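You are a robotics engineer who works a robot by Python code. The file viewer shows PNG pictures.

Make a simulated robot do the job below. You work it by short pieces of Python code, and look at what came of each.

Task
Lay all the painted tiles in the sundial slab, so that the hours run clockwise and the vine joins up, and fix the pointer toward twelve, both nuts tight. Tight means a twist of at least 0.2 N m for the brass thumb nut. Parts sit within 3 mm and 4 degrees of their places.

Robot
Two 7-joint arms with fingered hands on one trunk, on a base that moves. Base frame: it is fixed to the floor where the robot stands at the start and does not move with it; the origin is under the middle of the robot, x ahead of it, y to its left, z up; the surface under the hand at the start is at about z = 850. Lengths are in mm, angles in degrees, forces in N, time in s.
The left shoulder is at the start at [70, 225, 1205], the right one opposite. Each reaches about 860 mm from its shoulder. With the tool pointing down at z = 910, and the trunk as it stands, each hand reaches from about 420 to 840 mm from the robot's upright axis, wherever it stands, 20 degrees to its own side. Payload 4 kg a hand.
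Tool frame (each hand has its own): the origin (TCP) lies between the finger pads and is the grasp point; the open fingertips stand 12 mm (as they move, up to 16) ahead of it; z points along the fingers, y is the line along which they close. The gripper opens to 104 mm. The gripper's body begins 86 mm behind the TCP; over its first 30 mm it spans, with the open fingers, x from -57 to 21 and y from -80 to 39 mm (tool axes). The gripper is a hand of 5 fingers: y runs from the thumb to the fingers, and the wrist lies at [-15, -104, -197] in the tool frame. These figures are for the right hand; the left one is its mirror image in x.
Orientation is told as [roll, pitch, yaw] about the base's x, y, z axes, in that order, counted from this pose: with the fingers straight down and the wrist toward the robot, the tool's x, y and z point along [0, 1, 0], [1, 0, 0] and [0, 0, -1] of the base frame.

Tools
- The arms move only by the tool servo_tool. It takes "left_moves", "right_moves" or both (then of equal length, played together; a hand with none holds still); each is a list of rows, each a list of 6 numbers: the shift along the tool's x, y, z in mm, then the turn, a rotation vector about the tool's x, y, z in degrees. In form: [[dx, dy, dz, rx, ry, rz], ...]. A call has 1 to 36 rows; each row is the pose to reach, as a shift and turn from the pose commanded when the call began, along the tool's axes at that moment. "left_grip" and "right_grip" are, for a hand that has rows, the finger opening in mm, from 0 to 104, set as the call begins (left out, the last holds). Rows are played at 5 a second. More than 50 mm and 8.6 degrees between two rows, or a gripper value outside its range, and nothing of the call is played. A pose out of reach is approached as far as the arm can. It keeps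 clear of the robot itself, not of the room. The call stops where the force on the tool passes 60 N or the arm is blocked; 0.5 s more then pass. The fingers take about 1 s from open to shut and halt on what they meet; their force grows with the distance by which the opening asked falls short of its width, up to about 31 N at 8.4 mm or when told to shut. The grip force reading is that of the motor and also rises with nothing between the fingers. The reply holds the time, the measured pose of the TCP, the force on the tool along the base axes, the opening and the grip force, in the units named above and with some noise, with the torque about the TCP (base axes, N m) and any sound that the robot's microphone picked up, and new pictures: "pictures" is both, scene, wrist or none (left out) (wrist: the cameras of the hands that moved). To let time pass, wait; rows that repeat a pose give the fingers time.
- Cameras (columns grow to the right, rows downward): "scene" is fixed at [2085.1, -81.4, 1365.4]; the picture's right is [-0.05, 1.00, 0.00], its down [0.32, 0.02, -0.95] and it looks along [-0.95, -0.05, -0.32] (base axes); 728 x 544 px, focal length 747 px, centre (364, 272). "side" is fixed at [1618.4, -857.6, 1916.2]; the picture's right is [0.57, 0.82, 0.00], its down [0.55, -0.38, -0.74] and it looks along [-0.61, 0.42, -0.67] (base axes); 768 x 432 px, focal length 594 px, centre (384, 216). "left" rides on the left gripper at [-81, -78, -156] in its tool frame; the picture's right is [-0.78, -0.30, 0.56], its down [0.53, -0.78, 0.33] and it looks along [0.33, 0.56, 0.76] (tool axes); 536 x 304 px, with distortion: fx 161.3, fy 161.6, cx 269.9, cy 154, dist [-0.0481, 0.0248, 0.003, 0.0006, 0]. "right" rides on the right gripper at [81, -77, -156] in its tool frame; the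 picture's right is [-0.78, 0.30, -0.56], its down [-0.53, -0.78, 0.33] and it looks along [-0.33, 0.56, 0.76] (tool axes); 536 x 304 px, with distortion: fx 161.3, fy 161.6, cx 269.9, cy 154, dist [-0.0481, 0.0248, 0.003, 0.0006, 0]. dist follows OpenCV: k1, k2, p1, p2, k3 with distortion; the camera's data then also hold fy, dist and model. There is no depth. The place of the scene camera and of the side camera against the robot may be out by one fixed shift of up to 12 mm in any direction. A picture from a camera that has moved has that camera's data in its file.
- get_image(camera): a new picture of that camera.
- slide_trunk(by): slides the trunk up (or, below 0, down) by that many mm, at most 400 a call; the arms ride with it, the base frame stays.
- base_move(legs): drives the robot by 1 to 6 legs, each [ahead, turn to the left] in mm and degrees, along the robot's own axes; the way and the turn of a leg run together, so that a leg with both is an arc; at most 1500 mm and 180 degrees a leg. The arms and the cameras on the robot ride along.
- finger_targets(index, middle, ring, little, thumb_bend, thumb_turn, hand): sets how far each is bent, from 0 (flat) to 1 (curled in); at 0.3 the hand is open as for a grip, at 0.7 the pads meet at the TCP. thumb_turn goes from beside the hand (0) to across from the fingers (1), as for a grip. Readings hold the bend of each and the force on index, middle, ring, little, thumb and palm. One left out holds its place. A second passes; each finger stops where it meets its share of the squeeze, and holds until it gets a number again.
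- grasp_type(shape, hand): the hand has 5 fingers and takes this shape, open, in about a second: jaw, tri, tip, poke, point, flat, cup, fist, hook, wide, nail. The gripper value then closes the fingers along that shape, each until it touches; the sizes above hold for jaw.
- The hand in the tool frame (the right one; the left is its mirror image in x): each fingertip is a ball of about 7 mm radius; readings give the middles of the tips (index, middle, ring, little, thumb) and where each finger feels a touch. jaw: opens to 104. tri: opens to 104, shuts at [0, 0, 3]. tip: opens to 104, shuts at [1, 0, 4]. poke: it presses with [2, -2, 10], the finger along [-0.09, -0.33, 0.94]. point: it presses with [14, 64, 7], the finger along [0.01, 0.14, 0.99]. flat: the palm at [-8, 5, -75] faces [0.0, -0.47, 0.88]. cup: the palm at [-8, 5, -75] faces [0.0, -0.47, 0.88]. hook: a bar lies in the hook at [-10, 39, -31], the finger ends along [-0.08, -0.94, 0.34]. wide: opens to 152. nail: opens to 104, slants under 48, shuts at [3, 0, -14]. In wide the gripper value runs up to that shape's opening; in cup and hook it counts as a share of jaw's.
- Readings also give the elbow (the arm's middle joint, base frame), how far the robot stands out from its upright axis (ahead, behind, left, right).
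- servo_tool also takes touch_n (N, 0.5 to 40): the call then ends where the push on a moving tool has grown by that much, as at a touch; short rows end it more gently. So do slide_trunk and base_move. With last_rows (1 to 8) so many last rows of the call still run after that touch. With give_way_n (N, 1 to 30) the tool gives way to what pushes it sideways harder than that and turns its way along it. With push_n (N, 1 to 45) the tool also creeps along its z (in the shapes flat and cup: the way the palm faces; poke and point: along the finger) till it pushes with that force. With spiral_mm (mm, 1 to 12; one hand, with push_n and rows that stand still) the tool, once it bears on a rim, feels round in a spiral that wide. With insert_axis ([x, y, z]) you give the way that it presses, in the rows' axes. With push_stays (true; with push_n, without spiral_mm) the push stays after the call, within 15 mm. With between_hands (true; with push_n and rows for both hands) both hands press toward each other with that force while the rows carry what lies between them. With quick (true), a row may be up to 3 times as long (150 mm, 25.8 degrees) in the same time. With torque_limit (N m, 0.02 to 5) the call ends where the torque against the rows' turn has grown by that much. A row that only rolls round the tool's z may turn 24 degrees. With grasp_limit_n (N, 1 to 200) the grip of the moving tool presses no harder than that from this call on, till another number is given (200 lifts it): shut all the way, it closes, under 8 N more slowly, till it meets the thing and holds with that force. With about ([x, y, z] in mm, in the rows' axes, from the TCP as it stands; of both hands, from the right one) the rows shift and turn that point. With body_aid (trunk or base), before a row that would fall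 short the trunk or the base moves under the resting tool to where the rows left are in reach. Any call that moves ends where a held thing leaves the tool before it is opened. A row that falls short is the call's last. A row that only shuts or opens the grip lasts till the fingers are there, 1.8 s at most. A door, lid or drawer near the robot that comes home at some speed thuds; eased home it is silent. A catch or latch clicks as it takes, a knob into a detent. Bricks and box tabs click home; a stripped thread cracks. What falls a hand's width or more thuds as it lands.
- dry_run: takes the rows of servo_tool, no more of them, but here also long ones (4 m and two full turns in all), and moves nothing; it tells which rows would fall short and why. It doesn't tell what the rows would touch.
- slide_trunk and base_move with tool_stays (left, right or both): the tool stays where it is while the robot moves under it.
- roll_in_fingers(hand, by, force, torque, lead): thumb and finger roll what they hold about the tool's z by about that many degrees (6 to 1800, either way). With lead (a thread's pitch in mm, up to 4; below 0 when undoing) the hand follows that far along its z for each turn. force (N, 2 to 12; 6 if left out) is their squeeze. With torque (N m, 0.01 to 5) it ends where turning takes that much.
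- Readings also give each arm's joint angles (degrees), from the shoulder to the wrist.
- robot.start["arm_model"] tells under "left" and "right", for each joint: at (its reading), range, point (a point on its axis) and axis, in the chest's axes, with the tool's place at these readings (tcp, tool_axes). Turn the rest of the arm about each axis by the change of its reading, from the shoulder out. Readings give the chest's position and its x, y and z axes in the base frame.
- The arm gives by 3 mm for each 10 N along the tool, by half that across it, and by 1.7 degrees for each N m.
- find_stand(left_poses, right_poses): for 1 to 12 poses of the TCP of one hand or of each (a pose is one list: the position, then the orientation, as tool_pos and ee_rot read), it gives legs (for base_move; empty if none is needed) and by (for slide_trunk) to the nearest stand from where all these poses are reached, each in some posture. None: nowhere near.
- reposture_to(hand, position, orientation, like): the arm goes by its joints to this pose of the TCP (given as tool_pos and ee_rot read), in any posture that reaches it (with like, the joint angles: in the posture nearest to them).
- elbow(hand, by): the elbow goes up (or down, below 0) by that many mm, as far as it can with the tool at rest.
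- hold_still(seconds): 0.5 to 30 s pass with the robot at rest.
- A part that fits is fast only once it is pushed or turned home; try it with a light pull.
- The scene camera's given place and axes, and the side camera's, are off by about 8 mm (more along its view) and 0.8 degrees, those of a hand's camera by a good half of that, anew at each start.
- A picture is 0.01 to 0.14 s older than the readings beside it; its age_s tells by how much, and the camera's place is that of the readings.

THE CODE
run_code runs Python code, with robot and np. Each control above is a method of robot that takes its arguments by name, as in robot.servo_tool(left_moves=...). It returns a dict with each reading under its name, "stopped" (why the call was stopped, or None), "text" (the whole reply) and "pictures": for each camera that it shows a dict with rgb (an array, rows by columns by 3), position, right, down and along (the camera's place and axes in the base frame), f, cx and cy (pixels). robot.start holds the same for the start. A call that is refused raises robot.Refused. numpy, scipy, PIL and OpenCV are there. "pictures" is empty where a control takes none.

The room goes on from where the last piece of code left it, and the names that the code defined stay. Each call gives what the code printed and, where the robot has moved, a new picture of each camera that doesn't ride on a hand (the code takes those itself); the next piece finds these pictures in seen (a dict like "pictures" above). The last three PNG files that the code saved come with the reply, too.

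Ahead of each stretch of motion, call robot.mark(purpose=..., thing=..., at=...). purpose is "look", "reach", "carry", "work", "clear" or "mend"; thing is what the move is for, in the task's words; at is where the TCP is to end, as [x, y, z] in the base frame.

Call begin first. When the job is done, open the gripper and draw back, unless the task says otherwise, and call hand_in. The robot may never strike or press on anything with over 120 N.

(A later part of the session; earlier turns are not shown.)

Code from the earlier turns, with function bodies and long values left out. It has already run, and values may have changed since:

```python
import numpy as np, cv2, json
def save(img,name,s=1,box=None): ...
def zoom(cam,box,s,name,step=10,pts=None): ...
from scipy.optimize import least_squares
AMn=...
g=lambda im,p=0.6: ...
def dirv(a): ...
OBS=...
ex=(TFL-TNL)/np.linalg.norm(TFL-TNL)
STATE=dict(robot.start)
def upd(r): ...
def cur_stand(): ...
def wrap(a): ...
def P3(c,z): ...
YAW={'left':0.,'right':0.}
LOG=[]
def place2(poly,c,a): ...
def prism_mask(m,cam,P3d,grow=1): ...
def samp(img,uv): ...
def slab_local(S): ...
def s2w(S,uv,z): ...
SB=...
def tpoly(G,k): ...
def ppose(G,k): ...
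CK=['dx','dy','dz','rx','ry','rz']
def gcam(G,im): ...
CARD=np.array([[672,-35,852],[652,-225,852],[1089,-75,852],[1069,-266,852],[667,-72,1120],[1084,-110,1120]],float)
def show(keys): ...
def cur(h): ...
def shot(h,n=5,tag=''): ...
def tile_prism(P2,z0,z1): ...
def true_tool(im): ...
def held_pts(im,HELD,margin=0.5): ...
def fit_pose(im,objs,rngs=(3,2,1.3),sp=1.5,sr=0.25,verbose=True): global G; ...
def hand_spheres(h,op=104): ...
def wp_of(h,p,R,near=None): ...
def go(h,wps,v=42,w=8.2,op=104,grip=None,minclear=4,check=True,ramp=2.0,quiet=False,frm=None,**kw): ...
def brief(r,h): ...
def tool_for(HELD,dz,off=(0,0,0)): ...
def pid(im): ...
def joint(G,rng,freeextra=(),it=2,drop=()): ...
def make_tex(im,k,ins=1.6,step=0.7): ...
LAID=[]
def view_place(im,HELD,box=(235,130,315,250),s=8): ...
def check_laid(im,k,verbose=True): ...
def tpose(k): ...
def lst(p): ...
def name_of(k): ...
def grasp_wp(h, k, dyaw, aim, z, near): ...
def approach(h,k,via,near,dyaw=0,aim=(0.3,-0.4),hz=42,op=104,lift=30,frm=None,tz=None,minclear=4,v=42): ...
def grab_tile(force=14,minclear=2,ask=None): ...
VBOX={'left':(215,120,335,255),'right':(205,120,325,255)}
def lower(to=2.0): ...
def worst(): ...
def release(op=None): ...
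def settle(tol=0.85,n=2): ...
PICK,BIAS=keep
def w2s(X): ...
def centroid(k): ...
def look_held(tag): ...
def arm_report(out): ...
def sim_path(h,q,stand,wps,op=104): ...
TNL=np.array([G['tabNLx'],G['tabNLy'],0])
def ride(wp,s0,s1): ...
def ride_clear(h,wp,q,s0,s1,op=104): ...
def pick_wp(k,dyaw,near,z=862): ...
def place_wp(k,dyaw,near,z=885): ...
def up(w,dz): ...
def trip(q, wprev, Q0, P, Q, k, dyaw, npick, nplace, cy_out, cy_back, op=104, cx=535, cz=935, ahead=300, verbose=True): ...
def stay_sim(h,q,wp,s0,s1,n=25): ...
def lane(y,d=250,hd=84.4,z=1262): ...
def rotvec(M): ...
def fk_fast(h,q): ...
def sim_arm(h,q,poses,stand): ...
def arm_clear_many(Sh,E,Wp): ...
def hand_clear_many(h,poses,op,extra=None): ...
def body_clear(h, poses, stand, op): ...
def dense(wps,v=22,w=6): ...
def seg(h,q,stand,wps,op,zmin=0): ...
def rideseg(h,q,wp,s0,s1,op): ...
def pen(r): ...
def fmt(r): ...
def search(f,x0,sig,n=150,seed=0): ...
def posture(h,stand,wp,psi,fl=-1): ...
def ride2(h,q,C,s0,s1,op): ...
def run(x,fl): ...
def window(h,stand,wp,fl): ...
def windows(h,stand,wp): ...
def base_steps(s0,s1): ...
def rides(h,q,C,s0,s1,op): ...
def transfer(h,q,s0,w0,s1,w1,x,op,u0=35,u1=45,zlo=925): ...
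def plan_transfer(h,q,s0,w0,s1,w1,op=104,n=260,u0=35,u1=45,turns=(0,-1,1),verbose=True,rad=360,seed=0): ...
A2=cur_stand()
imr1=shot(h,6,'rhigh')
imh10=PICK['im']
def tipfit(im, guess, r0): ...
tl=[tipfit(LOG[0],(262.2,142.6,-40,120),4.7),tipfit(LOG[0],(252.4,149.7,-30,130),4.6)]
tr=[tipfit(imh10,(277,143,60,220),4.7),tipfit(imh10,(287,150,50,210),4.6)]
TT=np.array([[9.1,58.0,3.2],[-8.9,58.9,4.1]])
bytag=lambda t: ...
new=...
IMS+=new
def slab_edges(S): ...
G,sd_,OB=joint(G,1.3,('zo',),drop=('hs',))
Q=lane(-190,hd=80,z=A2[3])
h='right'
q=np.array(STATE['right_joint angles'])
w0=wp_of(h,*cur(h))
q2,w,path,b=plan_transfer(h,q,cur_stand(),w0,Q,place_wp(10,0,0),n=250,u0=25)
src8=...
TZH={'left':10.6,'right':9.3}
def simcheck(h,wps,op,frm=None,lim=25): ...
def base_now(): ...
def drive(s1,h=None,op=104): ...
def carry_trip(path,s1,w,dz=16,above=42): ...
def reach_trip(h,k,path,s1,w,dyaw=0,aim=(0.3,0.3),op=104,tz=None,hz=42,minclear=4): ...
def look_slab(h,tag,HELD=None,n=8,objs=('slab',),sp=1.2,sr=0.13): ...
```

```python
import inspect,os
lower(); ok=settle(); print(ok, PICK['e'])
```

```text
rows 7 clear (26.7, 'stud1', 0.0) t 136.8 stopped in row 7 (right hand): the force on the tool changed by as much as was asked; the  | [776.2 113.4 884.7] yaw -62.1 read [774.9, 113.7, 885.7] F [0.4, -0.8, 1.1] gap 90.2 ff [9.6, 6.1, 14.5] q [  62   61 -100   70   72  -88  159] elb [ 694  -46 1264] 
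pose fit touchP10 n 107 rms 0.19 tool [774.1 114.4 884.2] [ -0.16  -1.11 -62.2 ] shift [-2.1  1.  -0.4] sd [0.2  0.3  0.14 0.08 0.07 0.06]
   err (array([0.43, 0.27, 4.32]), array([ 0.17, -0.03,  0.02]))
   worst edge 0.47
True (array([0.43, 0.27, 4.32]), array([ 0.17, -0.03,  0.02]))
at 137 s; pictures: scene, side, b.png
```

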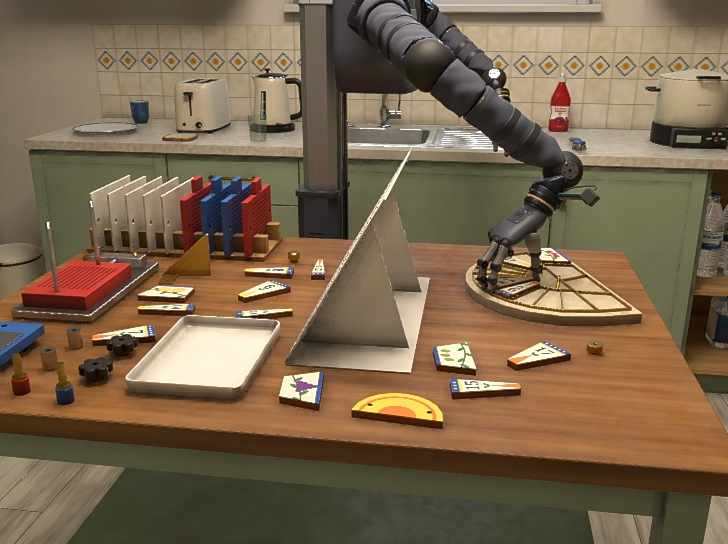

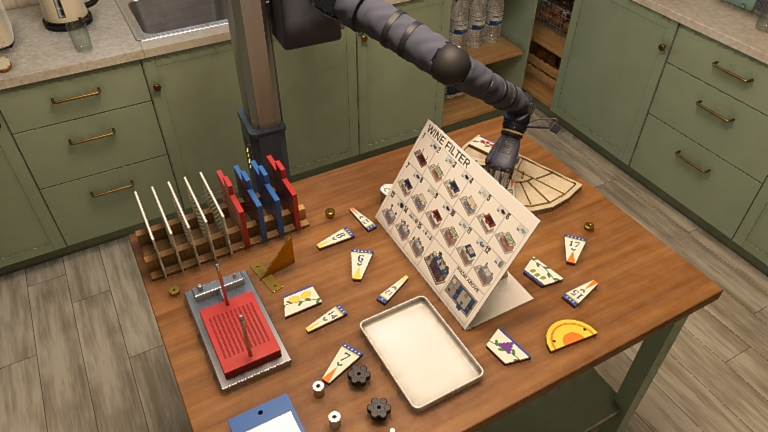

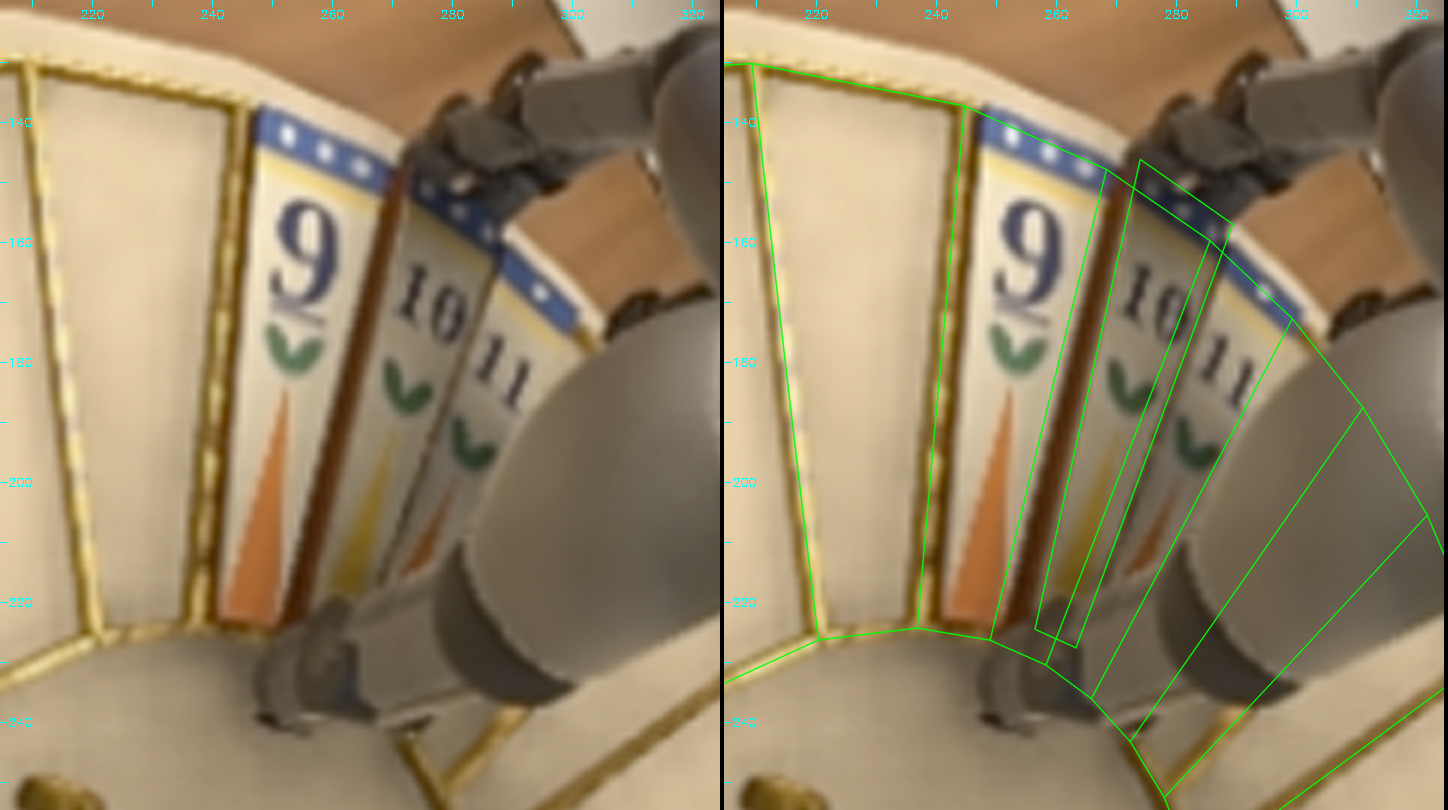

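```python
im=release()
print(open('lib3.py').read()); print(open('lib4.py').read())
```

```text
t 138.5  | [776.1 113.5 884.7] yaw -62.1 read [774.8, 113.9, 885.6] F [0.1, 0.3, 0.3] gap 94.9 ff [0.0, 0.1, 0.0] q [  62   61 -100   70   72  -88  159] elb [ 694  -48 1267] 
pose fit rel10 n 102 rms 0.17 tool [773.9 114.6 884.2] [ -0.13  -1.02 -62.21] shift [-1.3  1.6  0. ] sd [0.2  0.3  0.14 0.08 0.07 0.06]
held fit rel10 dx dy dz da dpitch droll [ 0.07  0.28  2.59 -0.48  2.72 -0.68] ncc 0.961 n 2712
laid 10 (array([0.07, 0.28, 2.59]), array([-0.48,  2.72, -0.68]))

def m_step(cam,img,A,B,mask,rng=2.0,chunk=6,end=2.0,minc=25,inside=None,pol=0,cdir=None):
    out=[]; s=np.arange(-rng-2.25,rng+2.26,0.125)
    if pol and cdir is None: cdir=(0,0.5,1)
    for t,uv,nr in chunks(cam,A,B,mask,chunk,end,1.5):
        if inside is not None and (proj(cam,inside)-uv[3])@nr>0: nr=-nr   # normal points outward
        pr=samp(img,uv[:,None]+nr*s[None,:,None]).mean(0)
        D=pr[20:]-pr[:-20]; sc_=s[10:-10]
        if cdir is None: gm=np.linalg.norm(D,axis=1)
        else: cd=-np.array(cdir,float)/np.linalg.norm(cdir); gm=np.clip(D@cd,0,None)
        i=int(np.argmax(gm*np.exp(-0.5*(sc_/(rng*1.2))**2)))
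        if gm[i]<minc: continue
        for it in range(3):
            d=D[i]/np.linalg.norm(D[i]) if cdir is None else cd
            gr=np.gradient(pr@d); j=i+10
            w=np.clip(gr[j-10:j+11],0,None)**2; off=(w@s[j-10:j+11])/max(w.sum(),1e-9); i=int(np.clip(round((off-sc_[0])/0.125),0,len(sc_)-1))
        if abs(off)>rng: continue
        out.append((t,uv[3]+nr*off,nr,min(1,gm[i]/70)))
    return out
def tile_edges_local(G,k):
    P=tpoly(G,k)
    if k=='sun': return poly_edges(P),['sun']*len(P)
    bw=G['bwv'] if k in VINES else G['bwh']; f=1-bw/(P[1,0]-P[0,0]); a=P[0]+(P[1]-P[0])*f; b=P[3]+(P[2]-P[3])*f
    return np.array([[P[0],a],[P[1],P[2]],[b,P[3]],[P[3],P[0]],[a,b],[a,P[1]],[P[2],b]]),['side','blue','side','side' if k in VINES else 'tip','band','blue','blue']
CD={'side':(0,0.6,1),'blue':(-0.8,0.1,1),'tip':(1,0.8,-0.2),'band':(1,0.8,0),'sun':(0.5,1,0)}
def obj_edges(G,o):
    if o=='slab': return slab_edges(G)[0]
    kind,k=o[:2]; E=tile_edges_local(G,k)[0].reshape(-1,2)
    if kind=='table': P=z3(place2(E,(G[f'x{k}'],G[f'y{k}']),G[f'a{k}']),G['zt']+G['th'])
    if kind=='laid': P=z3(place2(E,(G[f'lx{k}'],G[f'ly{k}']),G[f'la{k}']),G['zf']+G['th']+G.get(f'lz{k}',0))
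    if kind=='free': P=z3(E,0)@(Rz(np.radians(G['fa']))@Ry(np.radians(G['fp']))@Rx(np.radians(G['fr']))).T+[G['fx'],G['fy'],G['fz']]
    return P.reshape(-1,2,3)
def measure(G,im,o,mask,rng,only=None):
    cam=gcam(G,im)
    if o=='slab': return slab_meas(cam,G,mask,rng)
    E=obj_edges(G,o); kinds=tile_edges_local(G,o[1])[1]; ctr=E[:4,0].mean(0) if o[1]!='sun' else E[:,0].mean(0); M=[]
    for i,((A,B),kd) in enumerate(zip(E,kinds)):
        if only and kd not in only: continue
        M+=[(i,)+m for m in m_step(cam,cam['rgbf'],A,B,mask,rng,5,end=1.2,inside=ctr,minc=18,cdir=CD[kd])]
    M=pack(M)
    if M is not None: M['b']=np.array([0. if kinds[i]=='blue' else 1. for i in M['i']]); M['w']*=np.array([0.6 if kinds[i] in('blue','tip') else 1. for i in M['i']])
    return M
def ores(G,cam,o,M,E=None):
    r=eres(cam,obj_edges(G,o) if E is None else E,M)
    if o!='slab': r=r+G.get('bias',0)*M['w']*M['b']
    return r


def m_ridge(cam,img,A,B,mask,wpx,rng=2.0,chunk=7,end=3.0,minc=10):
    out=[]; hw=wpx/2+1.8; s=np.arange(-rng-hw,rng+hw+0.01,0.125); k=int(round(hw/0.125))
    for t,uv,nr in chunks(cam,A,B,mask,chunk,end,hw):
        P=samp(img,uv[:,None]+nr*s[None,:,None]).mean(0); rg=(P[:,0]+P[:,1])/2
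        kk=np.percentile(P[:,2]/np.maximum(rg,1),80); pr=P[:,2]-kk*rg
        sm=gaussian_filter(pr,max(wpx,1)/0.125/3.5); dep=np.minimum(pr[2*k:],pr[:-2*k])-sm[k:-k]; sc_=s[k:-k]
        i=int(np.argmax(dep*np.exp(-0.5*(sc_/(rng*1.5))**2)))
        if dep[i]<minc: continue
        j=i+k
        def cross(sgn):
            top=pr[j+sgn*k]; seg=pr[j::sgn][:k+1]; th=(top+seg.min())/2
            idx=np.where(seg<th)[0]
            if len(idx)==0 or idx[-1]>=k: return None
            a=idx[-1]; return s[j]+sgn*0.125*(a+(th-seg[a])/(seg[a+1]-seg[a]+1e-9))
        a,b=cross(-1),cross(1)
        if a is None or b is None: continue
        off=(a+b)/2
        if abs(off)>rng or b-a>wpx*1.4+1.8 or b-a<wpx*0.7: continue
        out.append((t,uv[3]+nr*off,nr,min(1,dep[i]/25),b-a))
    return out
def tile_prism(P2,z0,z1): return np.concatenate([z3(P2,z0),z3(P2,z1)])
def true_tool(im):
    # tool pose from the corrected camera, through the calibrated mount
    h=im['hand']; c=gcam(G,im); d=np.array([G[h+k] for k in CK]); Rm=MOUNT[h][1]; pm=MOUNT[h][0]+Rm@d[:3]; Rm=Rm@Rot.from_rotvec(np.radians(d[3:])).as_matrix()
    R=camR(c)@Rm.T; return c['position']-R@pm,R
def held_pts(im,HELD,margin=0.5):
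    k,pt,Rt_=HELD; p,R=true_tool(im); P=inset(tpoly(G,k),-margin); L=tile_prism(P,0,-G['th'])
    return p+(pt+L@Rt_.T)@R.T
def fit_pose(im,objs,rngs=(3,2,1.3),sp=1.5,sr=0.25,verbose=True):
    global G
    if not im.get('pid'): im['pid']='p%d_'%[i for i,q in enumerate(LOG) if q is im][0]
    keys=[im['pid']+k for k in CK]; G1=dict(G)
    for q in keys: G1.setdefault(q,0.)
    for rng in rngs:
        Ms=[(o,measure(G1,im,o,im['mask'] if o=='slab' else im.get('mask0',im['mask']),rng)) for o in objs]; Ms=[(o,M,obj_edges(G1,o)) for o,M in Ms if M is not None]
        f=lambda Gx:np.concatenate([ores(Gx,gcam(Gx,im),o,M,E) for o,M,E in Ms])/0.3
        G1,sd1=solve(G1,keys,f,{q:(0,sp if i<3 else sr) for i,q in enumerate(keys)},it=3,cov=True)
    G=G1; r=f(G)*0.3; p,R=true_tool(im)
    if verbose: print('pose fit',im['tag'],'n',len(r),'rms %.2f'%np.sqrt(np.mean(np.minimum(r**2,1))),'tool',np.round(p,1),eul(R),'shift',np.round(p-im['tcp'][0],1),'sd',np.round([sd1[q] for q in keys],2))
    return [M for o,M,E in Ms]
at 140 s; pictures: scene, side, c.png
```

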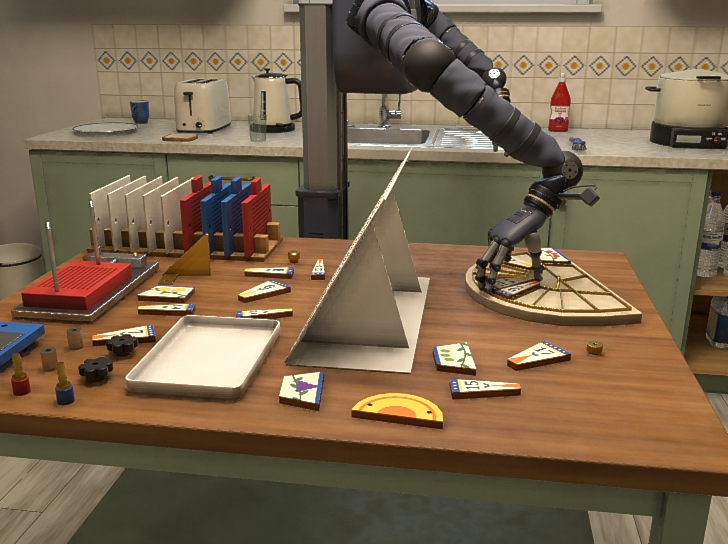

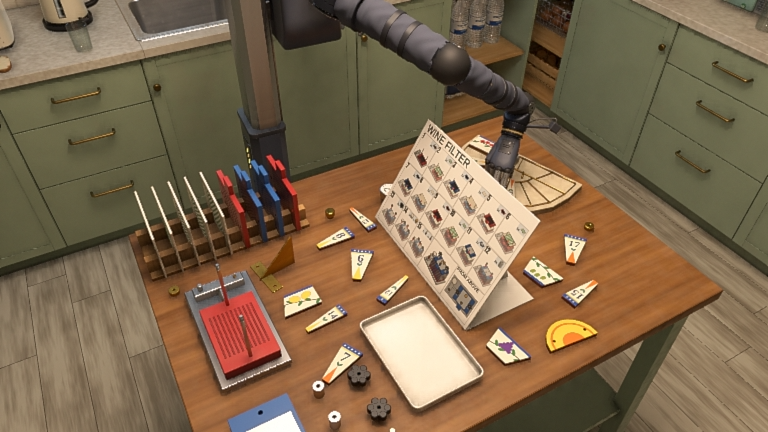

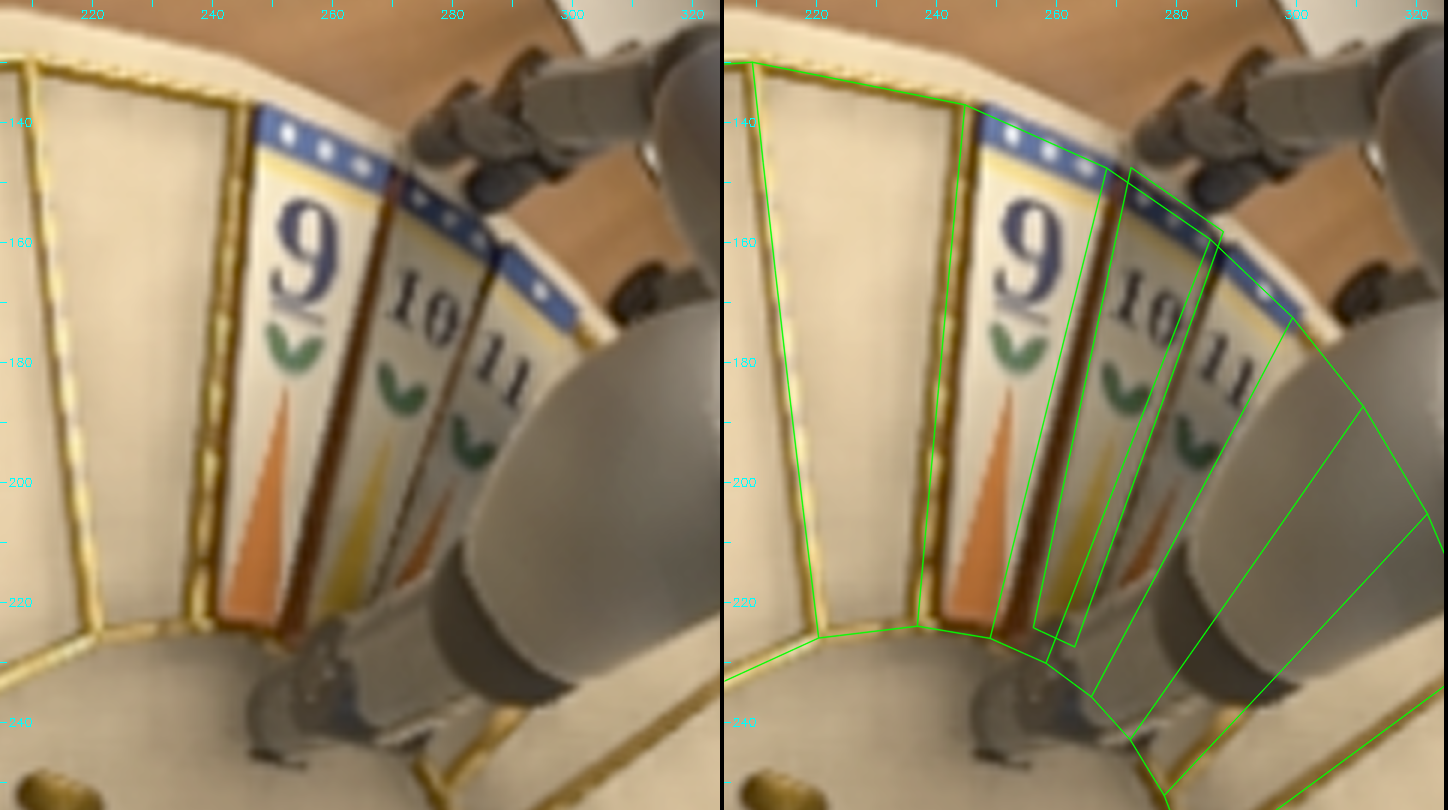

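```python
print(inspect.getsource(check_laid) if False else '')
im=look_slab('right','rel10b',n=12); Hl=check_laid(im,10)
save(zoom(g(im['rgb'],0.7),(230,195,290,250),16,None),'a.png')
import dis
print(tpoly(G,10), ppose(G,10))
print({k:STATE[k] for k in STATE if k.startswith('right')})
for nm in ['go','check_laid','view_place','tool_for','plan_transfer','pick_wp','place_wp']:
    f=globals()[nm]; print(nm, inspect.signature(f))
```

```text
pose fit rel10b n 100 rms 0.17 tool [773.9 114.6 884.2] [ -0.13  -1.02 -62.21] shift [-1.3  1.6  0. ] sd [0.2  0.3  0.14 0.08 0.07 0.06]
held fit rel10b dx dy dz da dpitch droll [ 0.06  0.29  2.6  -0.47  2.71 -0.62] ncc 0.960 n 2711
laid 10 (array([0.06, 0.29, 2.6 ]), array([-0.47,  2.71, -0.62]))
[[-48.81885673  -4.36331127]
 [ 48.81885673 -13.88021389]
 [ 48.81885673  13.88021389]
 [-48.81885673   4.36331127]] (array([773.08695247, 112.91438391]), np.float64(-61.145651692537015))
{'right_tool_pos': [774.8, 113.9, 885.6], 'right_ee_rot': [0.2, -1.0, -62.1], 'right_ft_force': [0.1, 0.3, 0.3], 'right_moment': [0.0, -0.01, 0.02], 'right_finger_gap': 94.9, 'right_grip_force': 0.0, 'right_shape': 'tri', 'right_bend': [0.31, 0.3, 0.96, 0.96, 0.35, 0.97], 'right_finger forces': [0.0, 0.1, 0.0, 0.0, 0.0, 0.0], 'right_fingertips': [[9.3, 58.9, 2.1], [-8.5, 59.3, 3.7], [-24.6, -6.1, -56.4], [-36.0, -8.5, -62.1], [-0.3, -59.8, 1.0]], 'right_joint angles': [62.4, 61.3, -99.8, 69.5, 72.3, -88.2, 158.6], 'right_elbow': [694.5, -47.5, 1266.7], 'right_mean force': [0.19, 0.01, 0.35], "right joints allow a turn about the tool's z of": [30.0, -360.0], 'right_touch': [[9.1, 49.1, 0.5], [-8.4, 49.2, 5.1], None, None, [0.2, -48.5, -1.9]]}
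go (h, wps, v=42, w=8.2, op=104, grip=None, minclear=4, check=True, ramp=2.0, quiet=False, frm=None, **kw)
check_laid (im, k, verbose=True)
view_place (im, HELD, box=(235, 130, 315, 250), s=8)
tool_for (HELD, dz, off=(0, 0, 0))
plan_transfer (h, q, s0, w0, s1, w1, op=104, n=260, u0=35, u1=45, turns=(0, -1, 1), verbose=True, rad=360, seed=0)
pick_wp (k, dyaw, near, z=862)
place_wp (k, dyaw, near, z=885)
at 144 s; pictures: a.png
```

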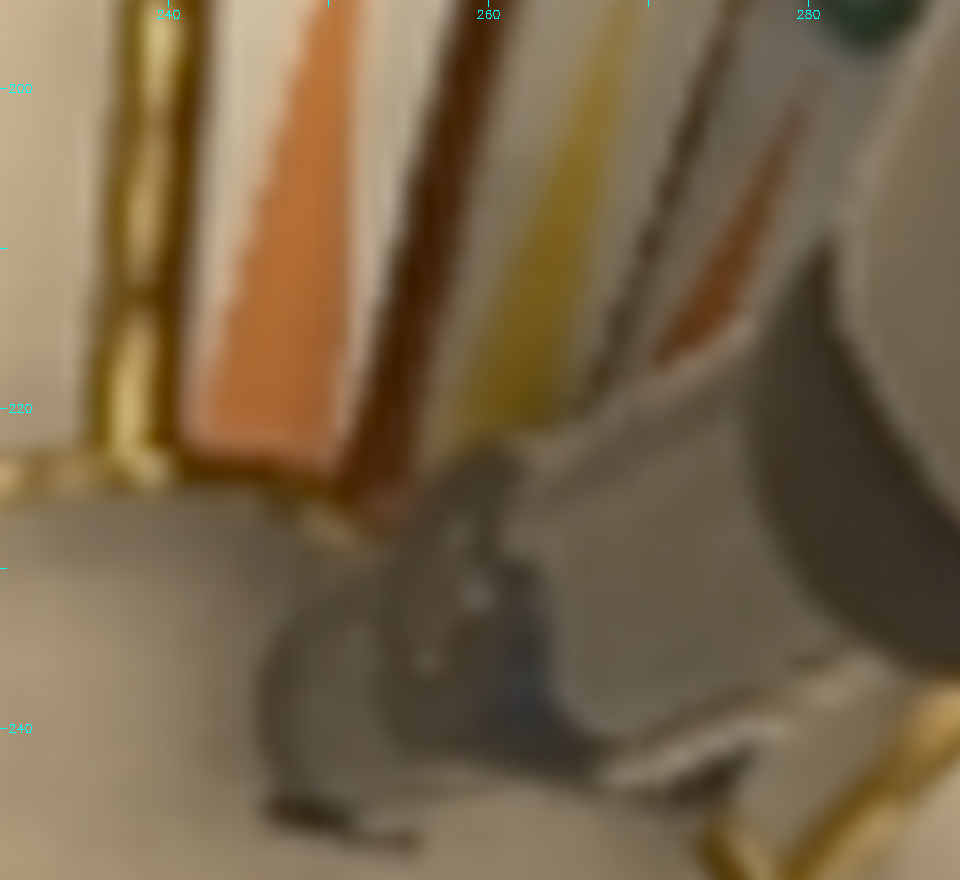

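```python
def digit_wp(h,k,local,ztop,digit=4,R=None):
    c,a=ppose(G,k); P=P3(place2(np.array([local],float),c,a)[0],ztop+7); R=true_tool(PICK['im'])[1] if R is None else R
    return wp_of(h,P-R@np.array(STATE[h+'_fingertips'][digit]),R)
PICK['im']=im
h='right'; p,R=true_tool(im); w0=wp_of(h,p,R); ztop=G['zf']+G['th']+4.6
w1=digit_wp(h,10,(-38,0.5),ztop+4); w2=digit_wp(h,10,(-38,0.5),ztop-5)
print(w0,w1,w2)
robot.mark(purpose='work',thing='hour tile 10',at=lst(w2[0]))
r=go(h,[up(w0,10),up(w1,1.5)],v=6,ramp=1.3,frm=(p,R),op=104,check=False,minclear=-3)
im=look_slab(h,'over10'); Hl=check_laid(im,10); PICK['im']=im
save(view_place(im,Hl,(205,120,325,265),6),'c.png')
```

```text
(array([773.85710503, 114.59638474, 884.23156388]), np.float64(-62.214210591922466), np.float64(-1.0208241174903656), np.float64(-0.1328206768622932)) (array([783.3181949 ,  93.69816999, 897.86711244]), np.float64(-62.214210591922466), np.float64(-1.0208241174903656), np.float64(-0.1328206768622932)) (array([783.3181949 ,  93.69816999, 888.86711244]), np.float64(-62.214210591922466), np.float64(-1.0208241174903656), np.float64(-0.1328206768622932))
rows 7 clear (25.5, 'stud1', 0.0) t 145.5  | [785.   93.2 899. ] yaw -62.2 read [784.7, 92.9, 899.3] F [-0.1, 0.7, -0.3] gap 94.9 ff [0.0, 0.0, 0.1] q [ 63  66 -99  74  72 -89 158] elb [ 704  -69 1277] 
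pose fit over10 n 108 rms 0.17 tool [783.4  94.  898.7] [ -0.12  -1.12 -62.23] shift [-1.5  0.4 -0.3] sd [0.24 0.33 0.19 0.09 0.07 0.07]
held fit over10 dx dy dz da dpitch droll [-0.54  0.47  3.17 -0.57  2.55 -0.86] ncc 0.956 n 2597
laid 10 (array([-0.54,  0.47,  3.17]), array([-0.57,  2.55, -0.86]))
at 147 s; pictures: scene, side, c.png
```

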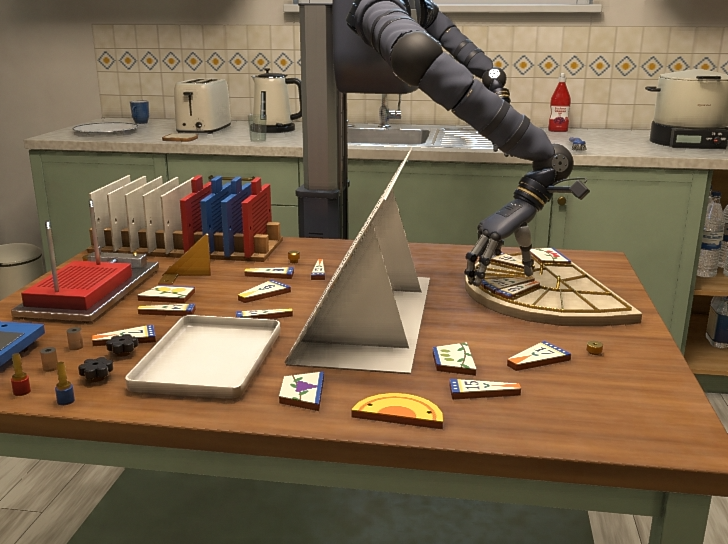

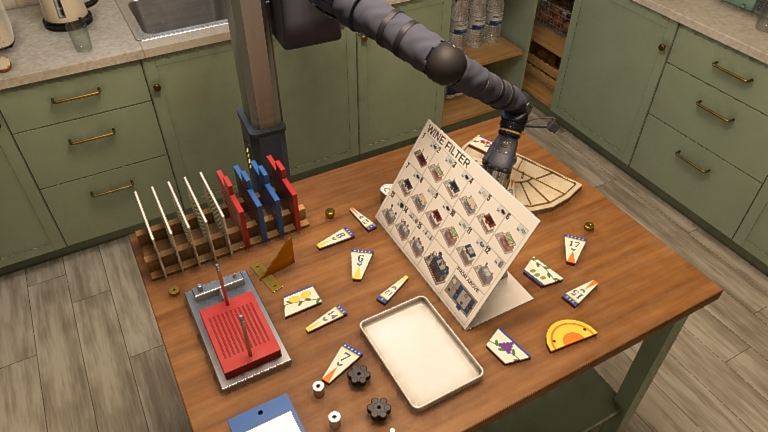

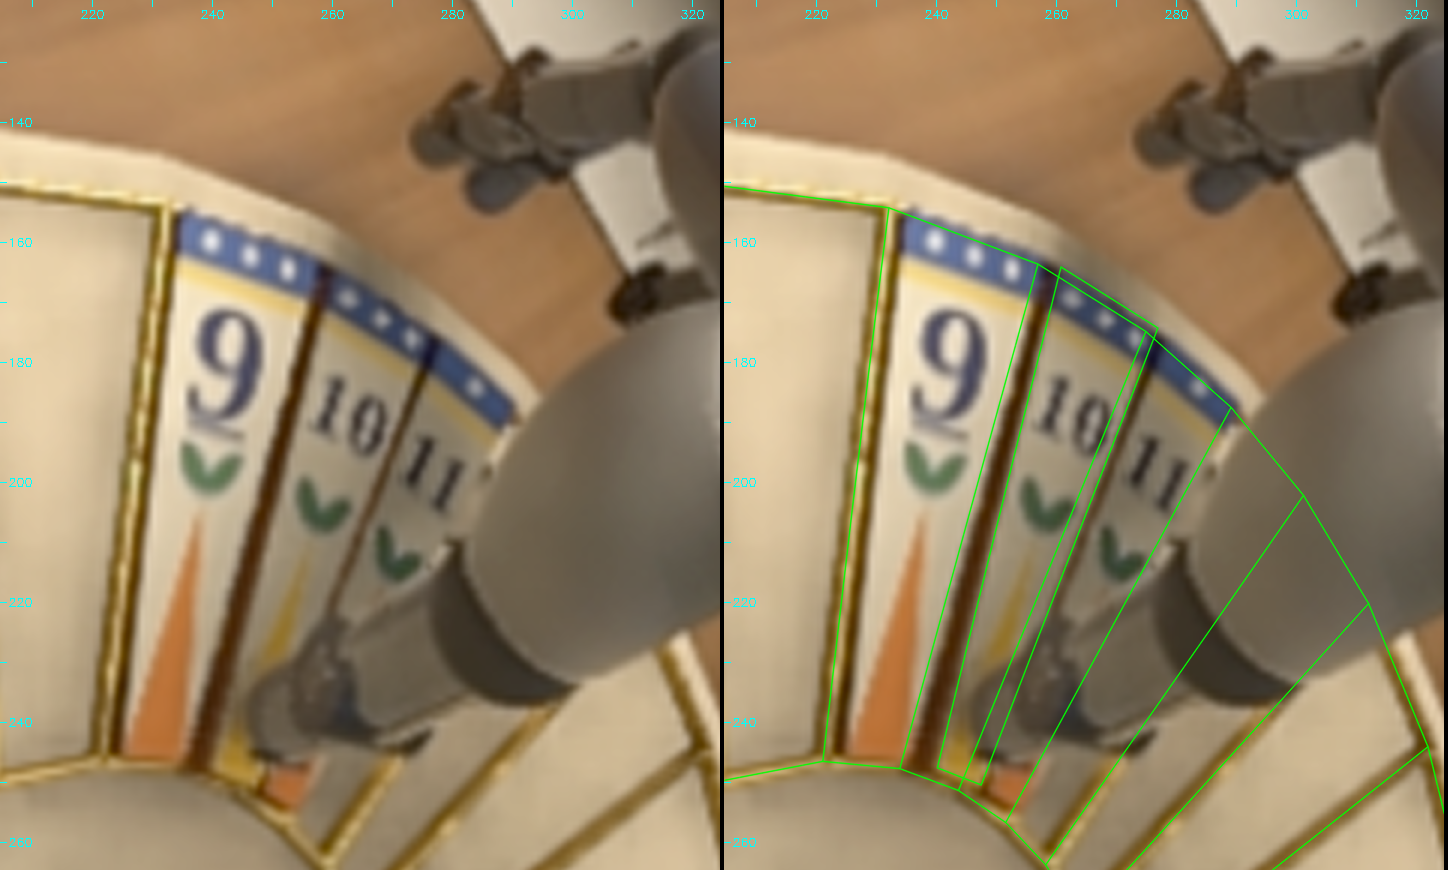

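```python
p,R=true_tool(im); w2=digit_wp(h,10,(-38,0.9),G['zf']+G['th']+1.0)
r=go(h,[w2],v=2.2,ramp=1,frm=(p,R),op=104,check=False,minclear=-3,touch_n=2.5)
z0=STATE['right_tool_pos'][2]
r=upd(robot.servo_tool(right_moves=[[-0.5,0.3,0,0,0,0],[-1.0,0.6,0,0,0,0],[-1.5,0.9,0,0,0,0],[-2.0,1.2,0,0,0,0],[-2.0,1.2,0,0,0,0],[-2.0,1.2,0,0,0,0]],push_n=4)); brief(r,h); print('sank',z0-STATE['right_tool_pos'][2])
im=look_slab(h,'press10'); Hl=check_laid(im,10); PICK['im']=im
save(view_place(im,Hl,(205,120,325,265),6),'c.png')
```

```text
rows 5 clear (40.8, 'stud1', 0.5) t 150.3  | [785.4  91.8 890.8] yaw -62.1 read [783.8, 92.9, 891.7] F [-0.1, -0.4, 0.0] gap 94.9 ff [0.0, 0.1, 0.0] q [ 62  65 -99  73  72 -88 158] elb [ 700  -68 1276] 
t 152.3  | [783.6  91.2 888.3] yaw -62.1 read [782.6, 93.3, 889.5] F [0.2, 1.2, 3.2] gap 92.6 ff [0.1, 0.0, 3.6] q [ 61  65 -99  73  72 -87 159] elb [ 703  -68 1274] 
sank 2.2000000000000455
pose fit press10 n 116 rms 0.18 tool [782.3  92.9 888.8] [ 4.000e-02 -5.000e-01 -6.227e+01] shift [-2.8  1.3 -0.8] sd [0.22 0.3  0.17 0.09 0.06 0.06]
held fit press10 dx dy dz da dpitch droll [ 0.63  0.4   1.74  0.03  0.38 -0.27] ncc 0.949 n 2400
laid 10 (array([0.63, 0.4 , 1.74]), array([ 0.03,  0.38, -0.27]))
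at 154 s; pictures: scene, side, c.png
```

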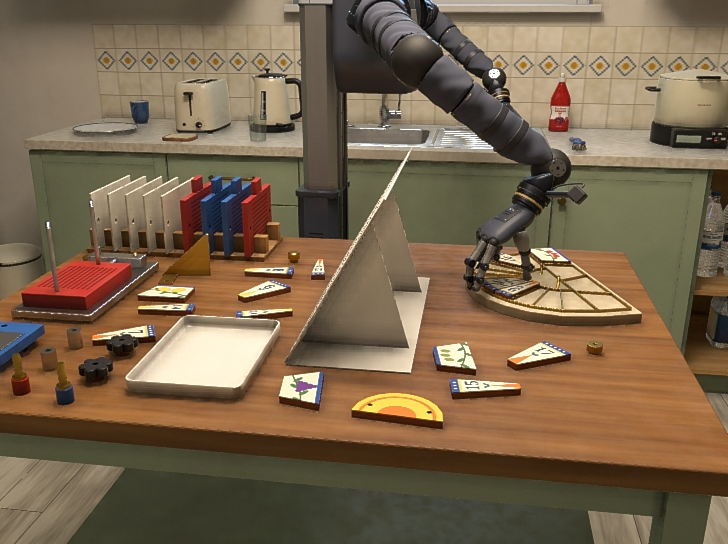

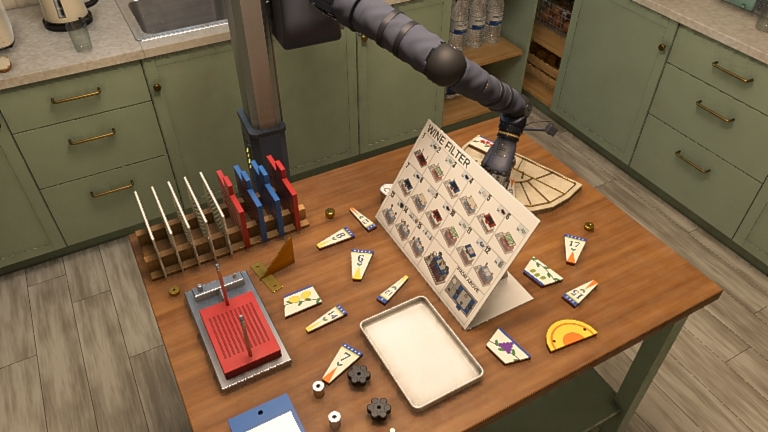

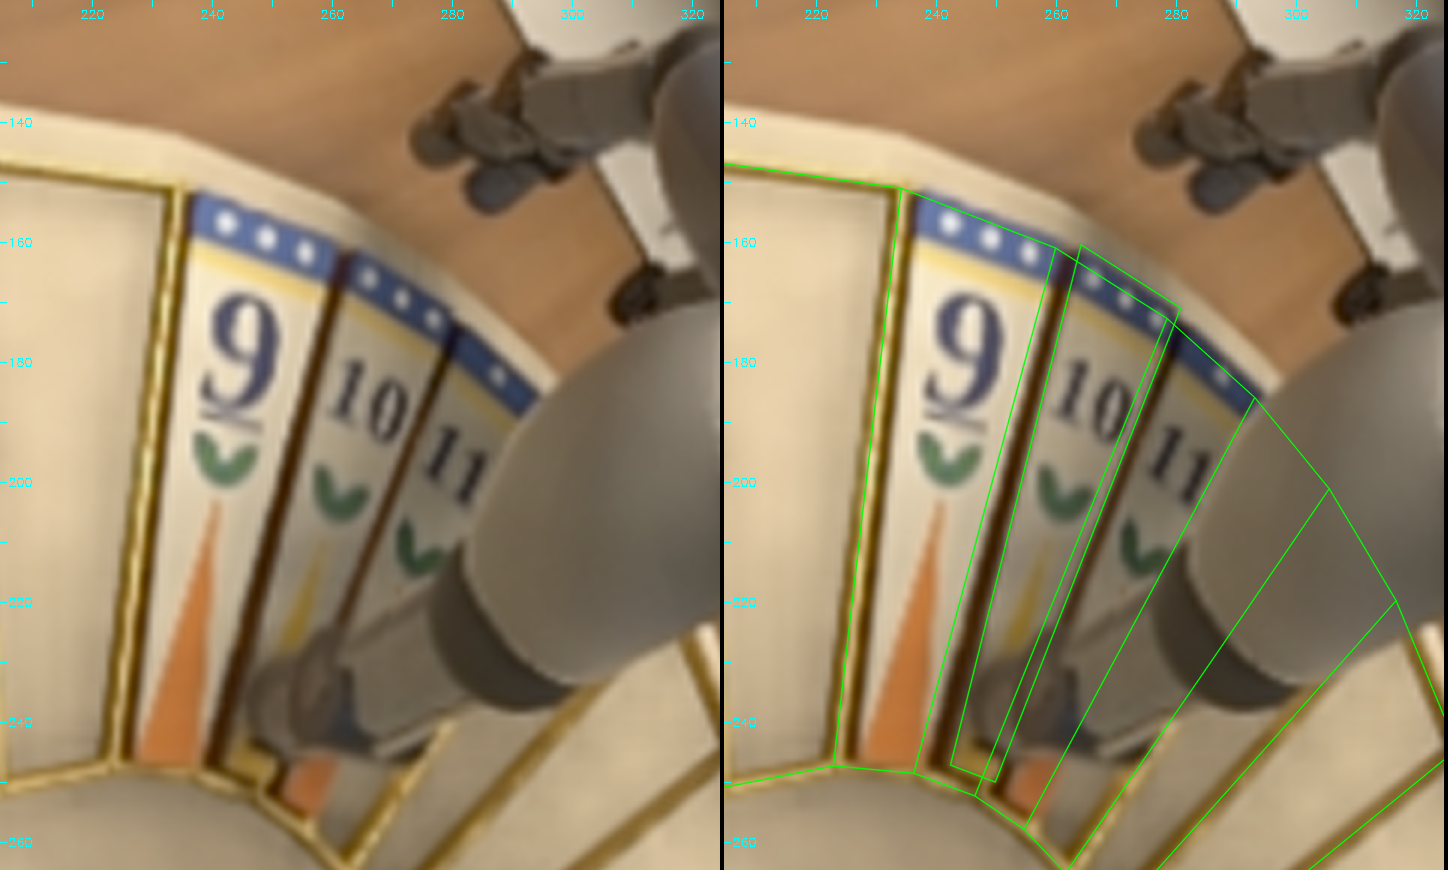

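```python
import time
t0=time.time()
h='right'; zc=cur_stand()[3]; P1=lane(-190,hd=25,z=zc); Q=lane(-190,hd=80,z=zc); print(P1,Q,cur_stand(),base_now())
w0=wp_of(h,*cur(h)); q=STATE[h+'_joint angles']
q2,w13,path13,cost=plan_transfer(h,q,base_now(),w0,P1,pick_wp(13,0,0),104,n=220,u0=25,u1=45)
print(w13,path13,cost,time.time()-t0)
q3,wq,pathq,cost=plan_transfer(h,q2,P1,w13,Q,place_wp(13,0,0),97,n=200)
print(wq,pathq,cost,time.time()-t0)
```

```text
(np.float64(155.4493714080677), np.float64(-190.0), 25, 1351.0) (np.float64(155.4493714080677), np.float64(-190.0), 80, 1351.0) (157.7, -190.5, np.float64(80.85133768510717), 1351.0) (159.8, -185.6, 80.8, 1351.0)
cost 78 yaw -62->4 [638, 132, 1155, -42, 451, 253, 1156, 18, 672, -223, 1146, -25]
    m1(J6) arm 57 card hand 44 stud1 body 220 err 1 dq 13 n 16 q [115, 36, -120, 119, 78, -98, 141]
    m90(J0) arm 192 card hand 26 card body 99 err 0 dq 0 n 7 q [115, 36, -120, 119, 78, -98, 141]
    m14(J3) arm 50 racktab hand 38 cap body 137 err 1 dq 7 n 10 q [79, 45, -142, 116, 8, -68, 137]
(array([ 639.315987  , -258.81480714,  862.        ]), np.float64(3.6285043487614956), -1.0) ([(array([784.83337419,  91.58627169, 914.60621974]), np.float64(-62.12512325787159), np.float64(-0.34922792165209066), np.float64(0.4026253862184556)), (array([ 637.8648205 ,  132.12278934, 1155.1467161 ]), np.float64(-42.09646126214069), -1.0), (array([ 450.97412261,  252.86684544, 1156.2679831 ]), np.float64(18.021491303260223), -1.0)], [(array([ 671.8716696 , -222.98031775, 1145.59678253]), np.float64(-24.60544561625078), -1.0)]) 77.82892808635896 30.258391857147217
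cost 63 yaw 4->267 [457, -214, 940, 79, 474, -9, 933, 123, 479, 165, 927, 246]
    m11(J3) arm 50 racktab hand 26 card body 50 err 1 dq 6 n 16 q [97, 9, -143, 105, 10, 0, 71]
    m90(J0) arm 62 card hand 80 card body 99 err 0 dq 0 n 6 q [97, 9, -143, 105, 10, 0, 71]
    m11(J3) arm 107 card hand 302 stud2 body 146 err 1 dq 10 n 17 q [86, 50, -144, 68, -64, 75, -1]
(array([712.38685002,  98.97515122, 885.        ]), np.float64(267.0121070034393), -1.0) ([(array([ 639.315987  , -258.81480714,  897.        ]), np.float64(3.6285043487614956), -1.0), (array([ 457.12139522, -213.74086539,  939.78035955]), np.float64(78.90484454776536), -1.0), (array([474.3218139 ,  -9.16633337, 932.93008782]), np.float64(122.5668411111926), -1.0)], [(array([479.46413838, 164.64798439, 927.31158307]), np.float64(246.01112654091025), -1.0)]) 62.79171791744429 44.92851710319519
at 156 s; pictures: none, as the robot has not moved
```

```python
import multiprocessing as mp
print(os.cpu_count(), len(os.sched_getaffinity(0)))
print(AMn['right']['rng'].tolist())
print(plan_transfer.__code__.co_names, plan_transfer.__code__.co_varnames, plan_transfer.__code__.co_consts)
print({k:v for k,v in OBS.items()})
```

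```text
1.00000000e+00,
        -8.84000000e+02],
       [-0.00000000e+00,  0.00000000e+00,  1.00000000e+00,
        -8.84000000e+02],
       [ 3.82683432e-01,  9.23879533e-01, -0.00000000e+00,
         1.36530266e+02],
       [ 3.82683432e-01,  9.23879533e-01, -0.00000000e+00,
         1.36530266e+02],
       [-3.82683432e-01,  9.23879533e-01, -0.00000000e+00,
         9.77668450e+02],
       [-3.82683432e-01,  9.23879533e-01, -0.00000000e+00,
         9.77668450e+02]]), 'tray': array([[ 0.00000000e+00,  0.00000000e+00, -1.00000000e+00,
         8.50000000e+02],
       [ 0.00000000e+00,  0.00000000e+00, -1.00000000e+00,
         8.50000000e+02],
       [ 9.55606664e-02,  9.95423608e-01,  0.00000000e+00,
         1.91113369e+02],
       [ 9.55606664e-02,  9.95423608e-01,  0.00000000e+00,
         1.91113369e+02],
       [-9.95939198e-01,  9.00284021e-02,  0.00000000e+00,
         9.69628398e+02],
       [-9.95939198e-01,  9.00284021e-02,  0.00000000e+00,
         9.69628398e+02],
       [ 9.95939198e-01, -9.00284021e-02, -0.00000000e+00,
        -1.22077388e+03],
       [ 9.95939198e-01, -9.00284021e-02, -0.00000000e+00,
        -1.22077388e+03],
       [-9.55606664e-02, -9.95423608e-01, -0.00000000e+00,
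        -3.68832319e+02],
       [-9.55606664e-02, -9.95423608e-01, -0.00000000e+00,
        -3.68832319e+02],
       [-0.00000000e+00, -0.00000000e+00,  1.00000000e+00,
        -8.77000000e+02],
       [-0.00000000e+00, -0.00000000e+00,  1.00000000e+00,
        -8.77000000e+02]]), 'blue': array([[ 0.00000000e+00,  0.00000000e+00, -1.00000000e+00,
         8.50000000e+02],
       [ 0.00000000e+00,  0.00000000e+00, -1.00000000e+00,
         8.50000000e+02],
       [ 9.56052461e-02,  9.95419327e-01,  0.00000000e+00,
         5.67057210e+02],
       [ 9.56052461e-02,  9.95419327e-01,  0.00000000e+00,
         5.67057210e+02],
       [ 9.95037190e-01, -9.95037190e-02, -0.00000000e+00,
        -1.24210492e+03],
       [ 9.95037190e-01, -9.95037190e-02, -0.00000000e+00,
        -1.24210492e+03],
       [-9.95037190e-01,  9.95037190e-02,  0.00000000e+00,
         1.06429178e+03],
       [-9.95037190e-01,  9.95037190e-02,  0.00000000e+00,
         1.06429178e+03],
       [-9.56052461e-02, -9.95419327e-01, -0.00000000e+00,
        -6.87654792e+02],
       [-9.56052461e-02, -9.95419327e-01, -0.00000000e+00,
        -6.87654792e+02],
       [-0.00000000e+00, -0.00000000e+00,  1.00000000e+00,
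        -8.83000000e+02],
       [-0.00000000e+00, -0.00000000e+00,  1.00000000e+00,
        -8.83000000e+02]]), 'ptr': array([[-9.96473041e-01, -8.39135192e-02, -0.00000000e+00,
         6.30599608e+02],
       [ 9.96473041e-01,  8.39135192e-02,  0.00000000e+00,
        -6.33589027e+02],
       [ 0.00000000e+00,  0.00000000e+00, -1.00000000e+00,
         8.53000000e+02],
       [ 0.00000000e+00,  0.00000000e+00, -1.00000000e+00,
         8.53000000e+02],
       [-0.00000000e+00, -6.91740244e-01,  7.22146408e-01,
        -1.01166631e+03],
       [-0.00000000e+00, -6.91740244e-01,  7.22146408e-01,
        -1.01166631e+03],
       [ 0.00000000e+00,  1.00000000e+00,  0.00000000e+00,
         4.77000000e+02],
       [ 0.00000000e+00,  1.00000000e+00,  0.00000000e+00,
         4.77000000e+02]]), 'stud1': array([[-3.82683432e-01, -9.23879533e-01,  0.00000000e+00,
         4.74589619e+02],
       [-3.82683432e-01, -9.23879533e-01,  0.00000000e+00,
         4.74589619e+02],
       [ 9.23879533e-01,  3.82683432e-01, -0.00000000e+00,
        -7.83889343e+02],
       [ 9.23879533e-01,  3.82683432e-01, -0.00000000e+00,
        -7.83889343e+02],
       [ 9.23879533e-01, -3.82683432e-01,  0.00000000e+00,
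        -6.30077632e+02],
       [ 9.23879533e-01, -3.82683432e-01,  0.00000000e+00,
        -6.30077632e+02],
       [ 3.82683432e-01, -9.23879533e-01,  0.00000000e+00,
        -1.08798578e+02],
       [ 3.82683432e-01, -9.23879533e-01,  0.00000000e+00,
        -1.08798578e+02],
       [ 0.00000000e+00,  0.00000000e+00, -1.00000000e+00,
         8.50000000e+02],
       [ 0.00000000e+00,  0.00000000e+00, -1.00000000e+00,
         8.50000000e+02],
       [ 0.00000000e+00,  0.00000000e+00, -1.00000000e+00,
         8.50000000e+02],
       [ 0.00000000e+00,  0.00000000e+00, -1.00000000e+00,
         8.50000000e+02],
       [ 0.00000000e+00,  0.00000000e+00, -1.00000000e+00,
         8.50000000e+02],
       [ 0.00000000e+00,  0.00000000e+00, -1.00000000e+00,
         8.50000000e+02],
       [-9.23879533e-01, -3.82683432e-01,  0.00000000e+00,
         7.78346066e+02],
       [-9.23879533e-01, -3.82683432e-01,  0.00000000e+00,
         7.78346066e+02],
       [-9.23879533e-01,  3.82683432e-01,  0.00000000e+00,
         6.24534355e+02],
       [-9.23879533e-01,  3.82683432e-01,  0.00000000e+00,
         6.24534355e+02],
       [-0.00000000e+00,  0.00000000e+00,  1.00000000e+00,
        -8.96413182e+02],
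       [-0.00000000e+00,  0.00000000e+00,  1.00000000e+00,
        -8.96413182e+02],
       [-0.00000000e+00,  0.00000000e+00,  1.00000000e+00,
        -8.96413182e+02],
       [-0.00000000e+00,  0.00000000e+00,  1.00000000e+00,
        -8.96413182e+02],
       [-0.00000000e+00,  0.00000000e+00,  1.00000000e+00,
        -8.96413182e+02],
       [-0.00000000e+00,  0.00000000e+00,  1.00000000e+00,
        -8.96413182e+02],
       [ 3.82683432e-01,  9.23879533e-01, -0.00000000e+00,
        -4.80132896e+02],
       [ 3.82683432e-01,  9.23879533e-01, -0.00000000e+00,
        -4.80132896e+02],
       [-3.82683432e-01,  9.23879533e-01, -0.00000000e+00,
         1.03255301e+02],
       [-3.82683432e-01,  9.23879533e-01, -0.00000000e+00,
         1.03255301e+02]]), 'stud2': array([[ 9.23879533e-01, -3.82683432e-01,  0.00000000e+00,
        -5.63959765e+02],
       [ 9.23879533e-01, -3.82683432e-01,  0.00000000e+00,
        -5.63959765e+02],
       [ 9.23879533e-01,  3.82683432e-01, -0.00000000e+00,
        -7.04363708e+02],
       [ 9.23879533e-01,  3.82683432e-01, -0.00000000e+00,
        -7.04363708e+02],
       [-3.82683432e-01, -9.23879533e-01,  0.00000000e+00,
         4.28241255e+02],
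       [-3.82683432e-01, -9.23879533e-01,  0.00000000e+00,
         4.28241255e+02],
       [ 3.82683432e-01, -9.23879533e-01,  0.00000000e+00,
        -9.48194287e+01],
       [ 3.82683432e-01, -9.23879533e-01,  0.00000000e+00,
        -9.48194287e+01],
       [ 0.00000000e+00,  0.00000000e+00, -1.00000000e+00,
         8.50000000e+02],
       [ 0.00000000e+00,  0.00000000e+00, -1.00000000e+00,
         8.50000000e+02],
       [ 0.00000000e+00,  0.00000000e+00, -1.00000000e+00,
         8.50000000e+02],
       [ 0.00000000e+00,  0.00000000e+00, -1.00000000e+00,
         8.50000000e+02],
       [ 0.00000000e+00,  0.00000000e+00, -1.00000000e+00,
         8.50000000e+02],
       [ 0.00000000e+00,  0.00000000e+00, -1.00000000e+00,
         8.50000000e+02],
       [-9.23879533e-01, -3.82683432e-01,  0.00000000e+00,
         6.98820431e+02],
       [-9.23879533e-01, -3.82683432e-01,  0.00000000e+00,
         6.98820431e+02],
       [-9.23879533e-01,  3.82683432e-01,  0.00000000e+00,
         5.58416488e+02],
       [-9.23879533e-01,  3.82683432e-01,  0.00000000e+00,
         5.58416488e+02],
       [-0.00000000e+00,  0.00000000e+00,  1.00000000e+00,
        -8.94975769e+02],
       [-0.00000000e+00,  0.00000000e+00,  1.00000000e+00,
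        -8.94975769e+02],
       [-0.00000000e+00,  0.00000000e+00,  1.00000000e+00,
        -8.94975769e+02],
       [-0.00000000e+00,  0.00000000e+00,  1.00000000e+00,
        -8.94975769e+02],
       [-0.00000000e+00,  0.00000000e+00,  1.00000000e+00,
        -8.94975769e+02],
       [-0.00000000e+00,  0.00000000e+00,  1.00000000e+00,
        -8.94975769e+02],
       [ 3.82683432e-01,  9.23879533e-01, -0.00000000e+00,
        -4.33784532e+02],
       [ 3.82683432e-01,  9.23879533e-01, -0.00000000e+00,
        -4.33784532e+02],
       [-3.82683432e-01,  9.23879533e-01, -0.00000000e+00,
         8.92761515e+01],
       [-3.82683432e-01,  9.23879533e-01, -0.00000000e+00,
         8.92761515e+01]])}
at 156 s; pictures: none, as the robot has not moved
```

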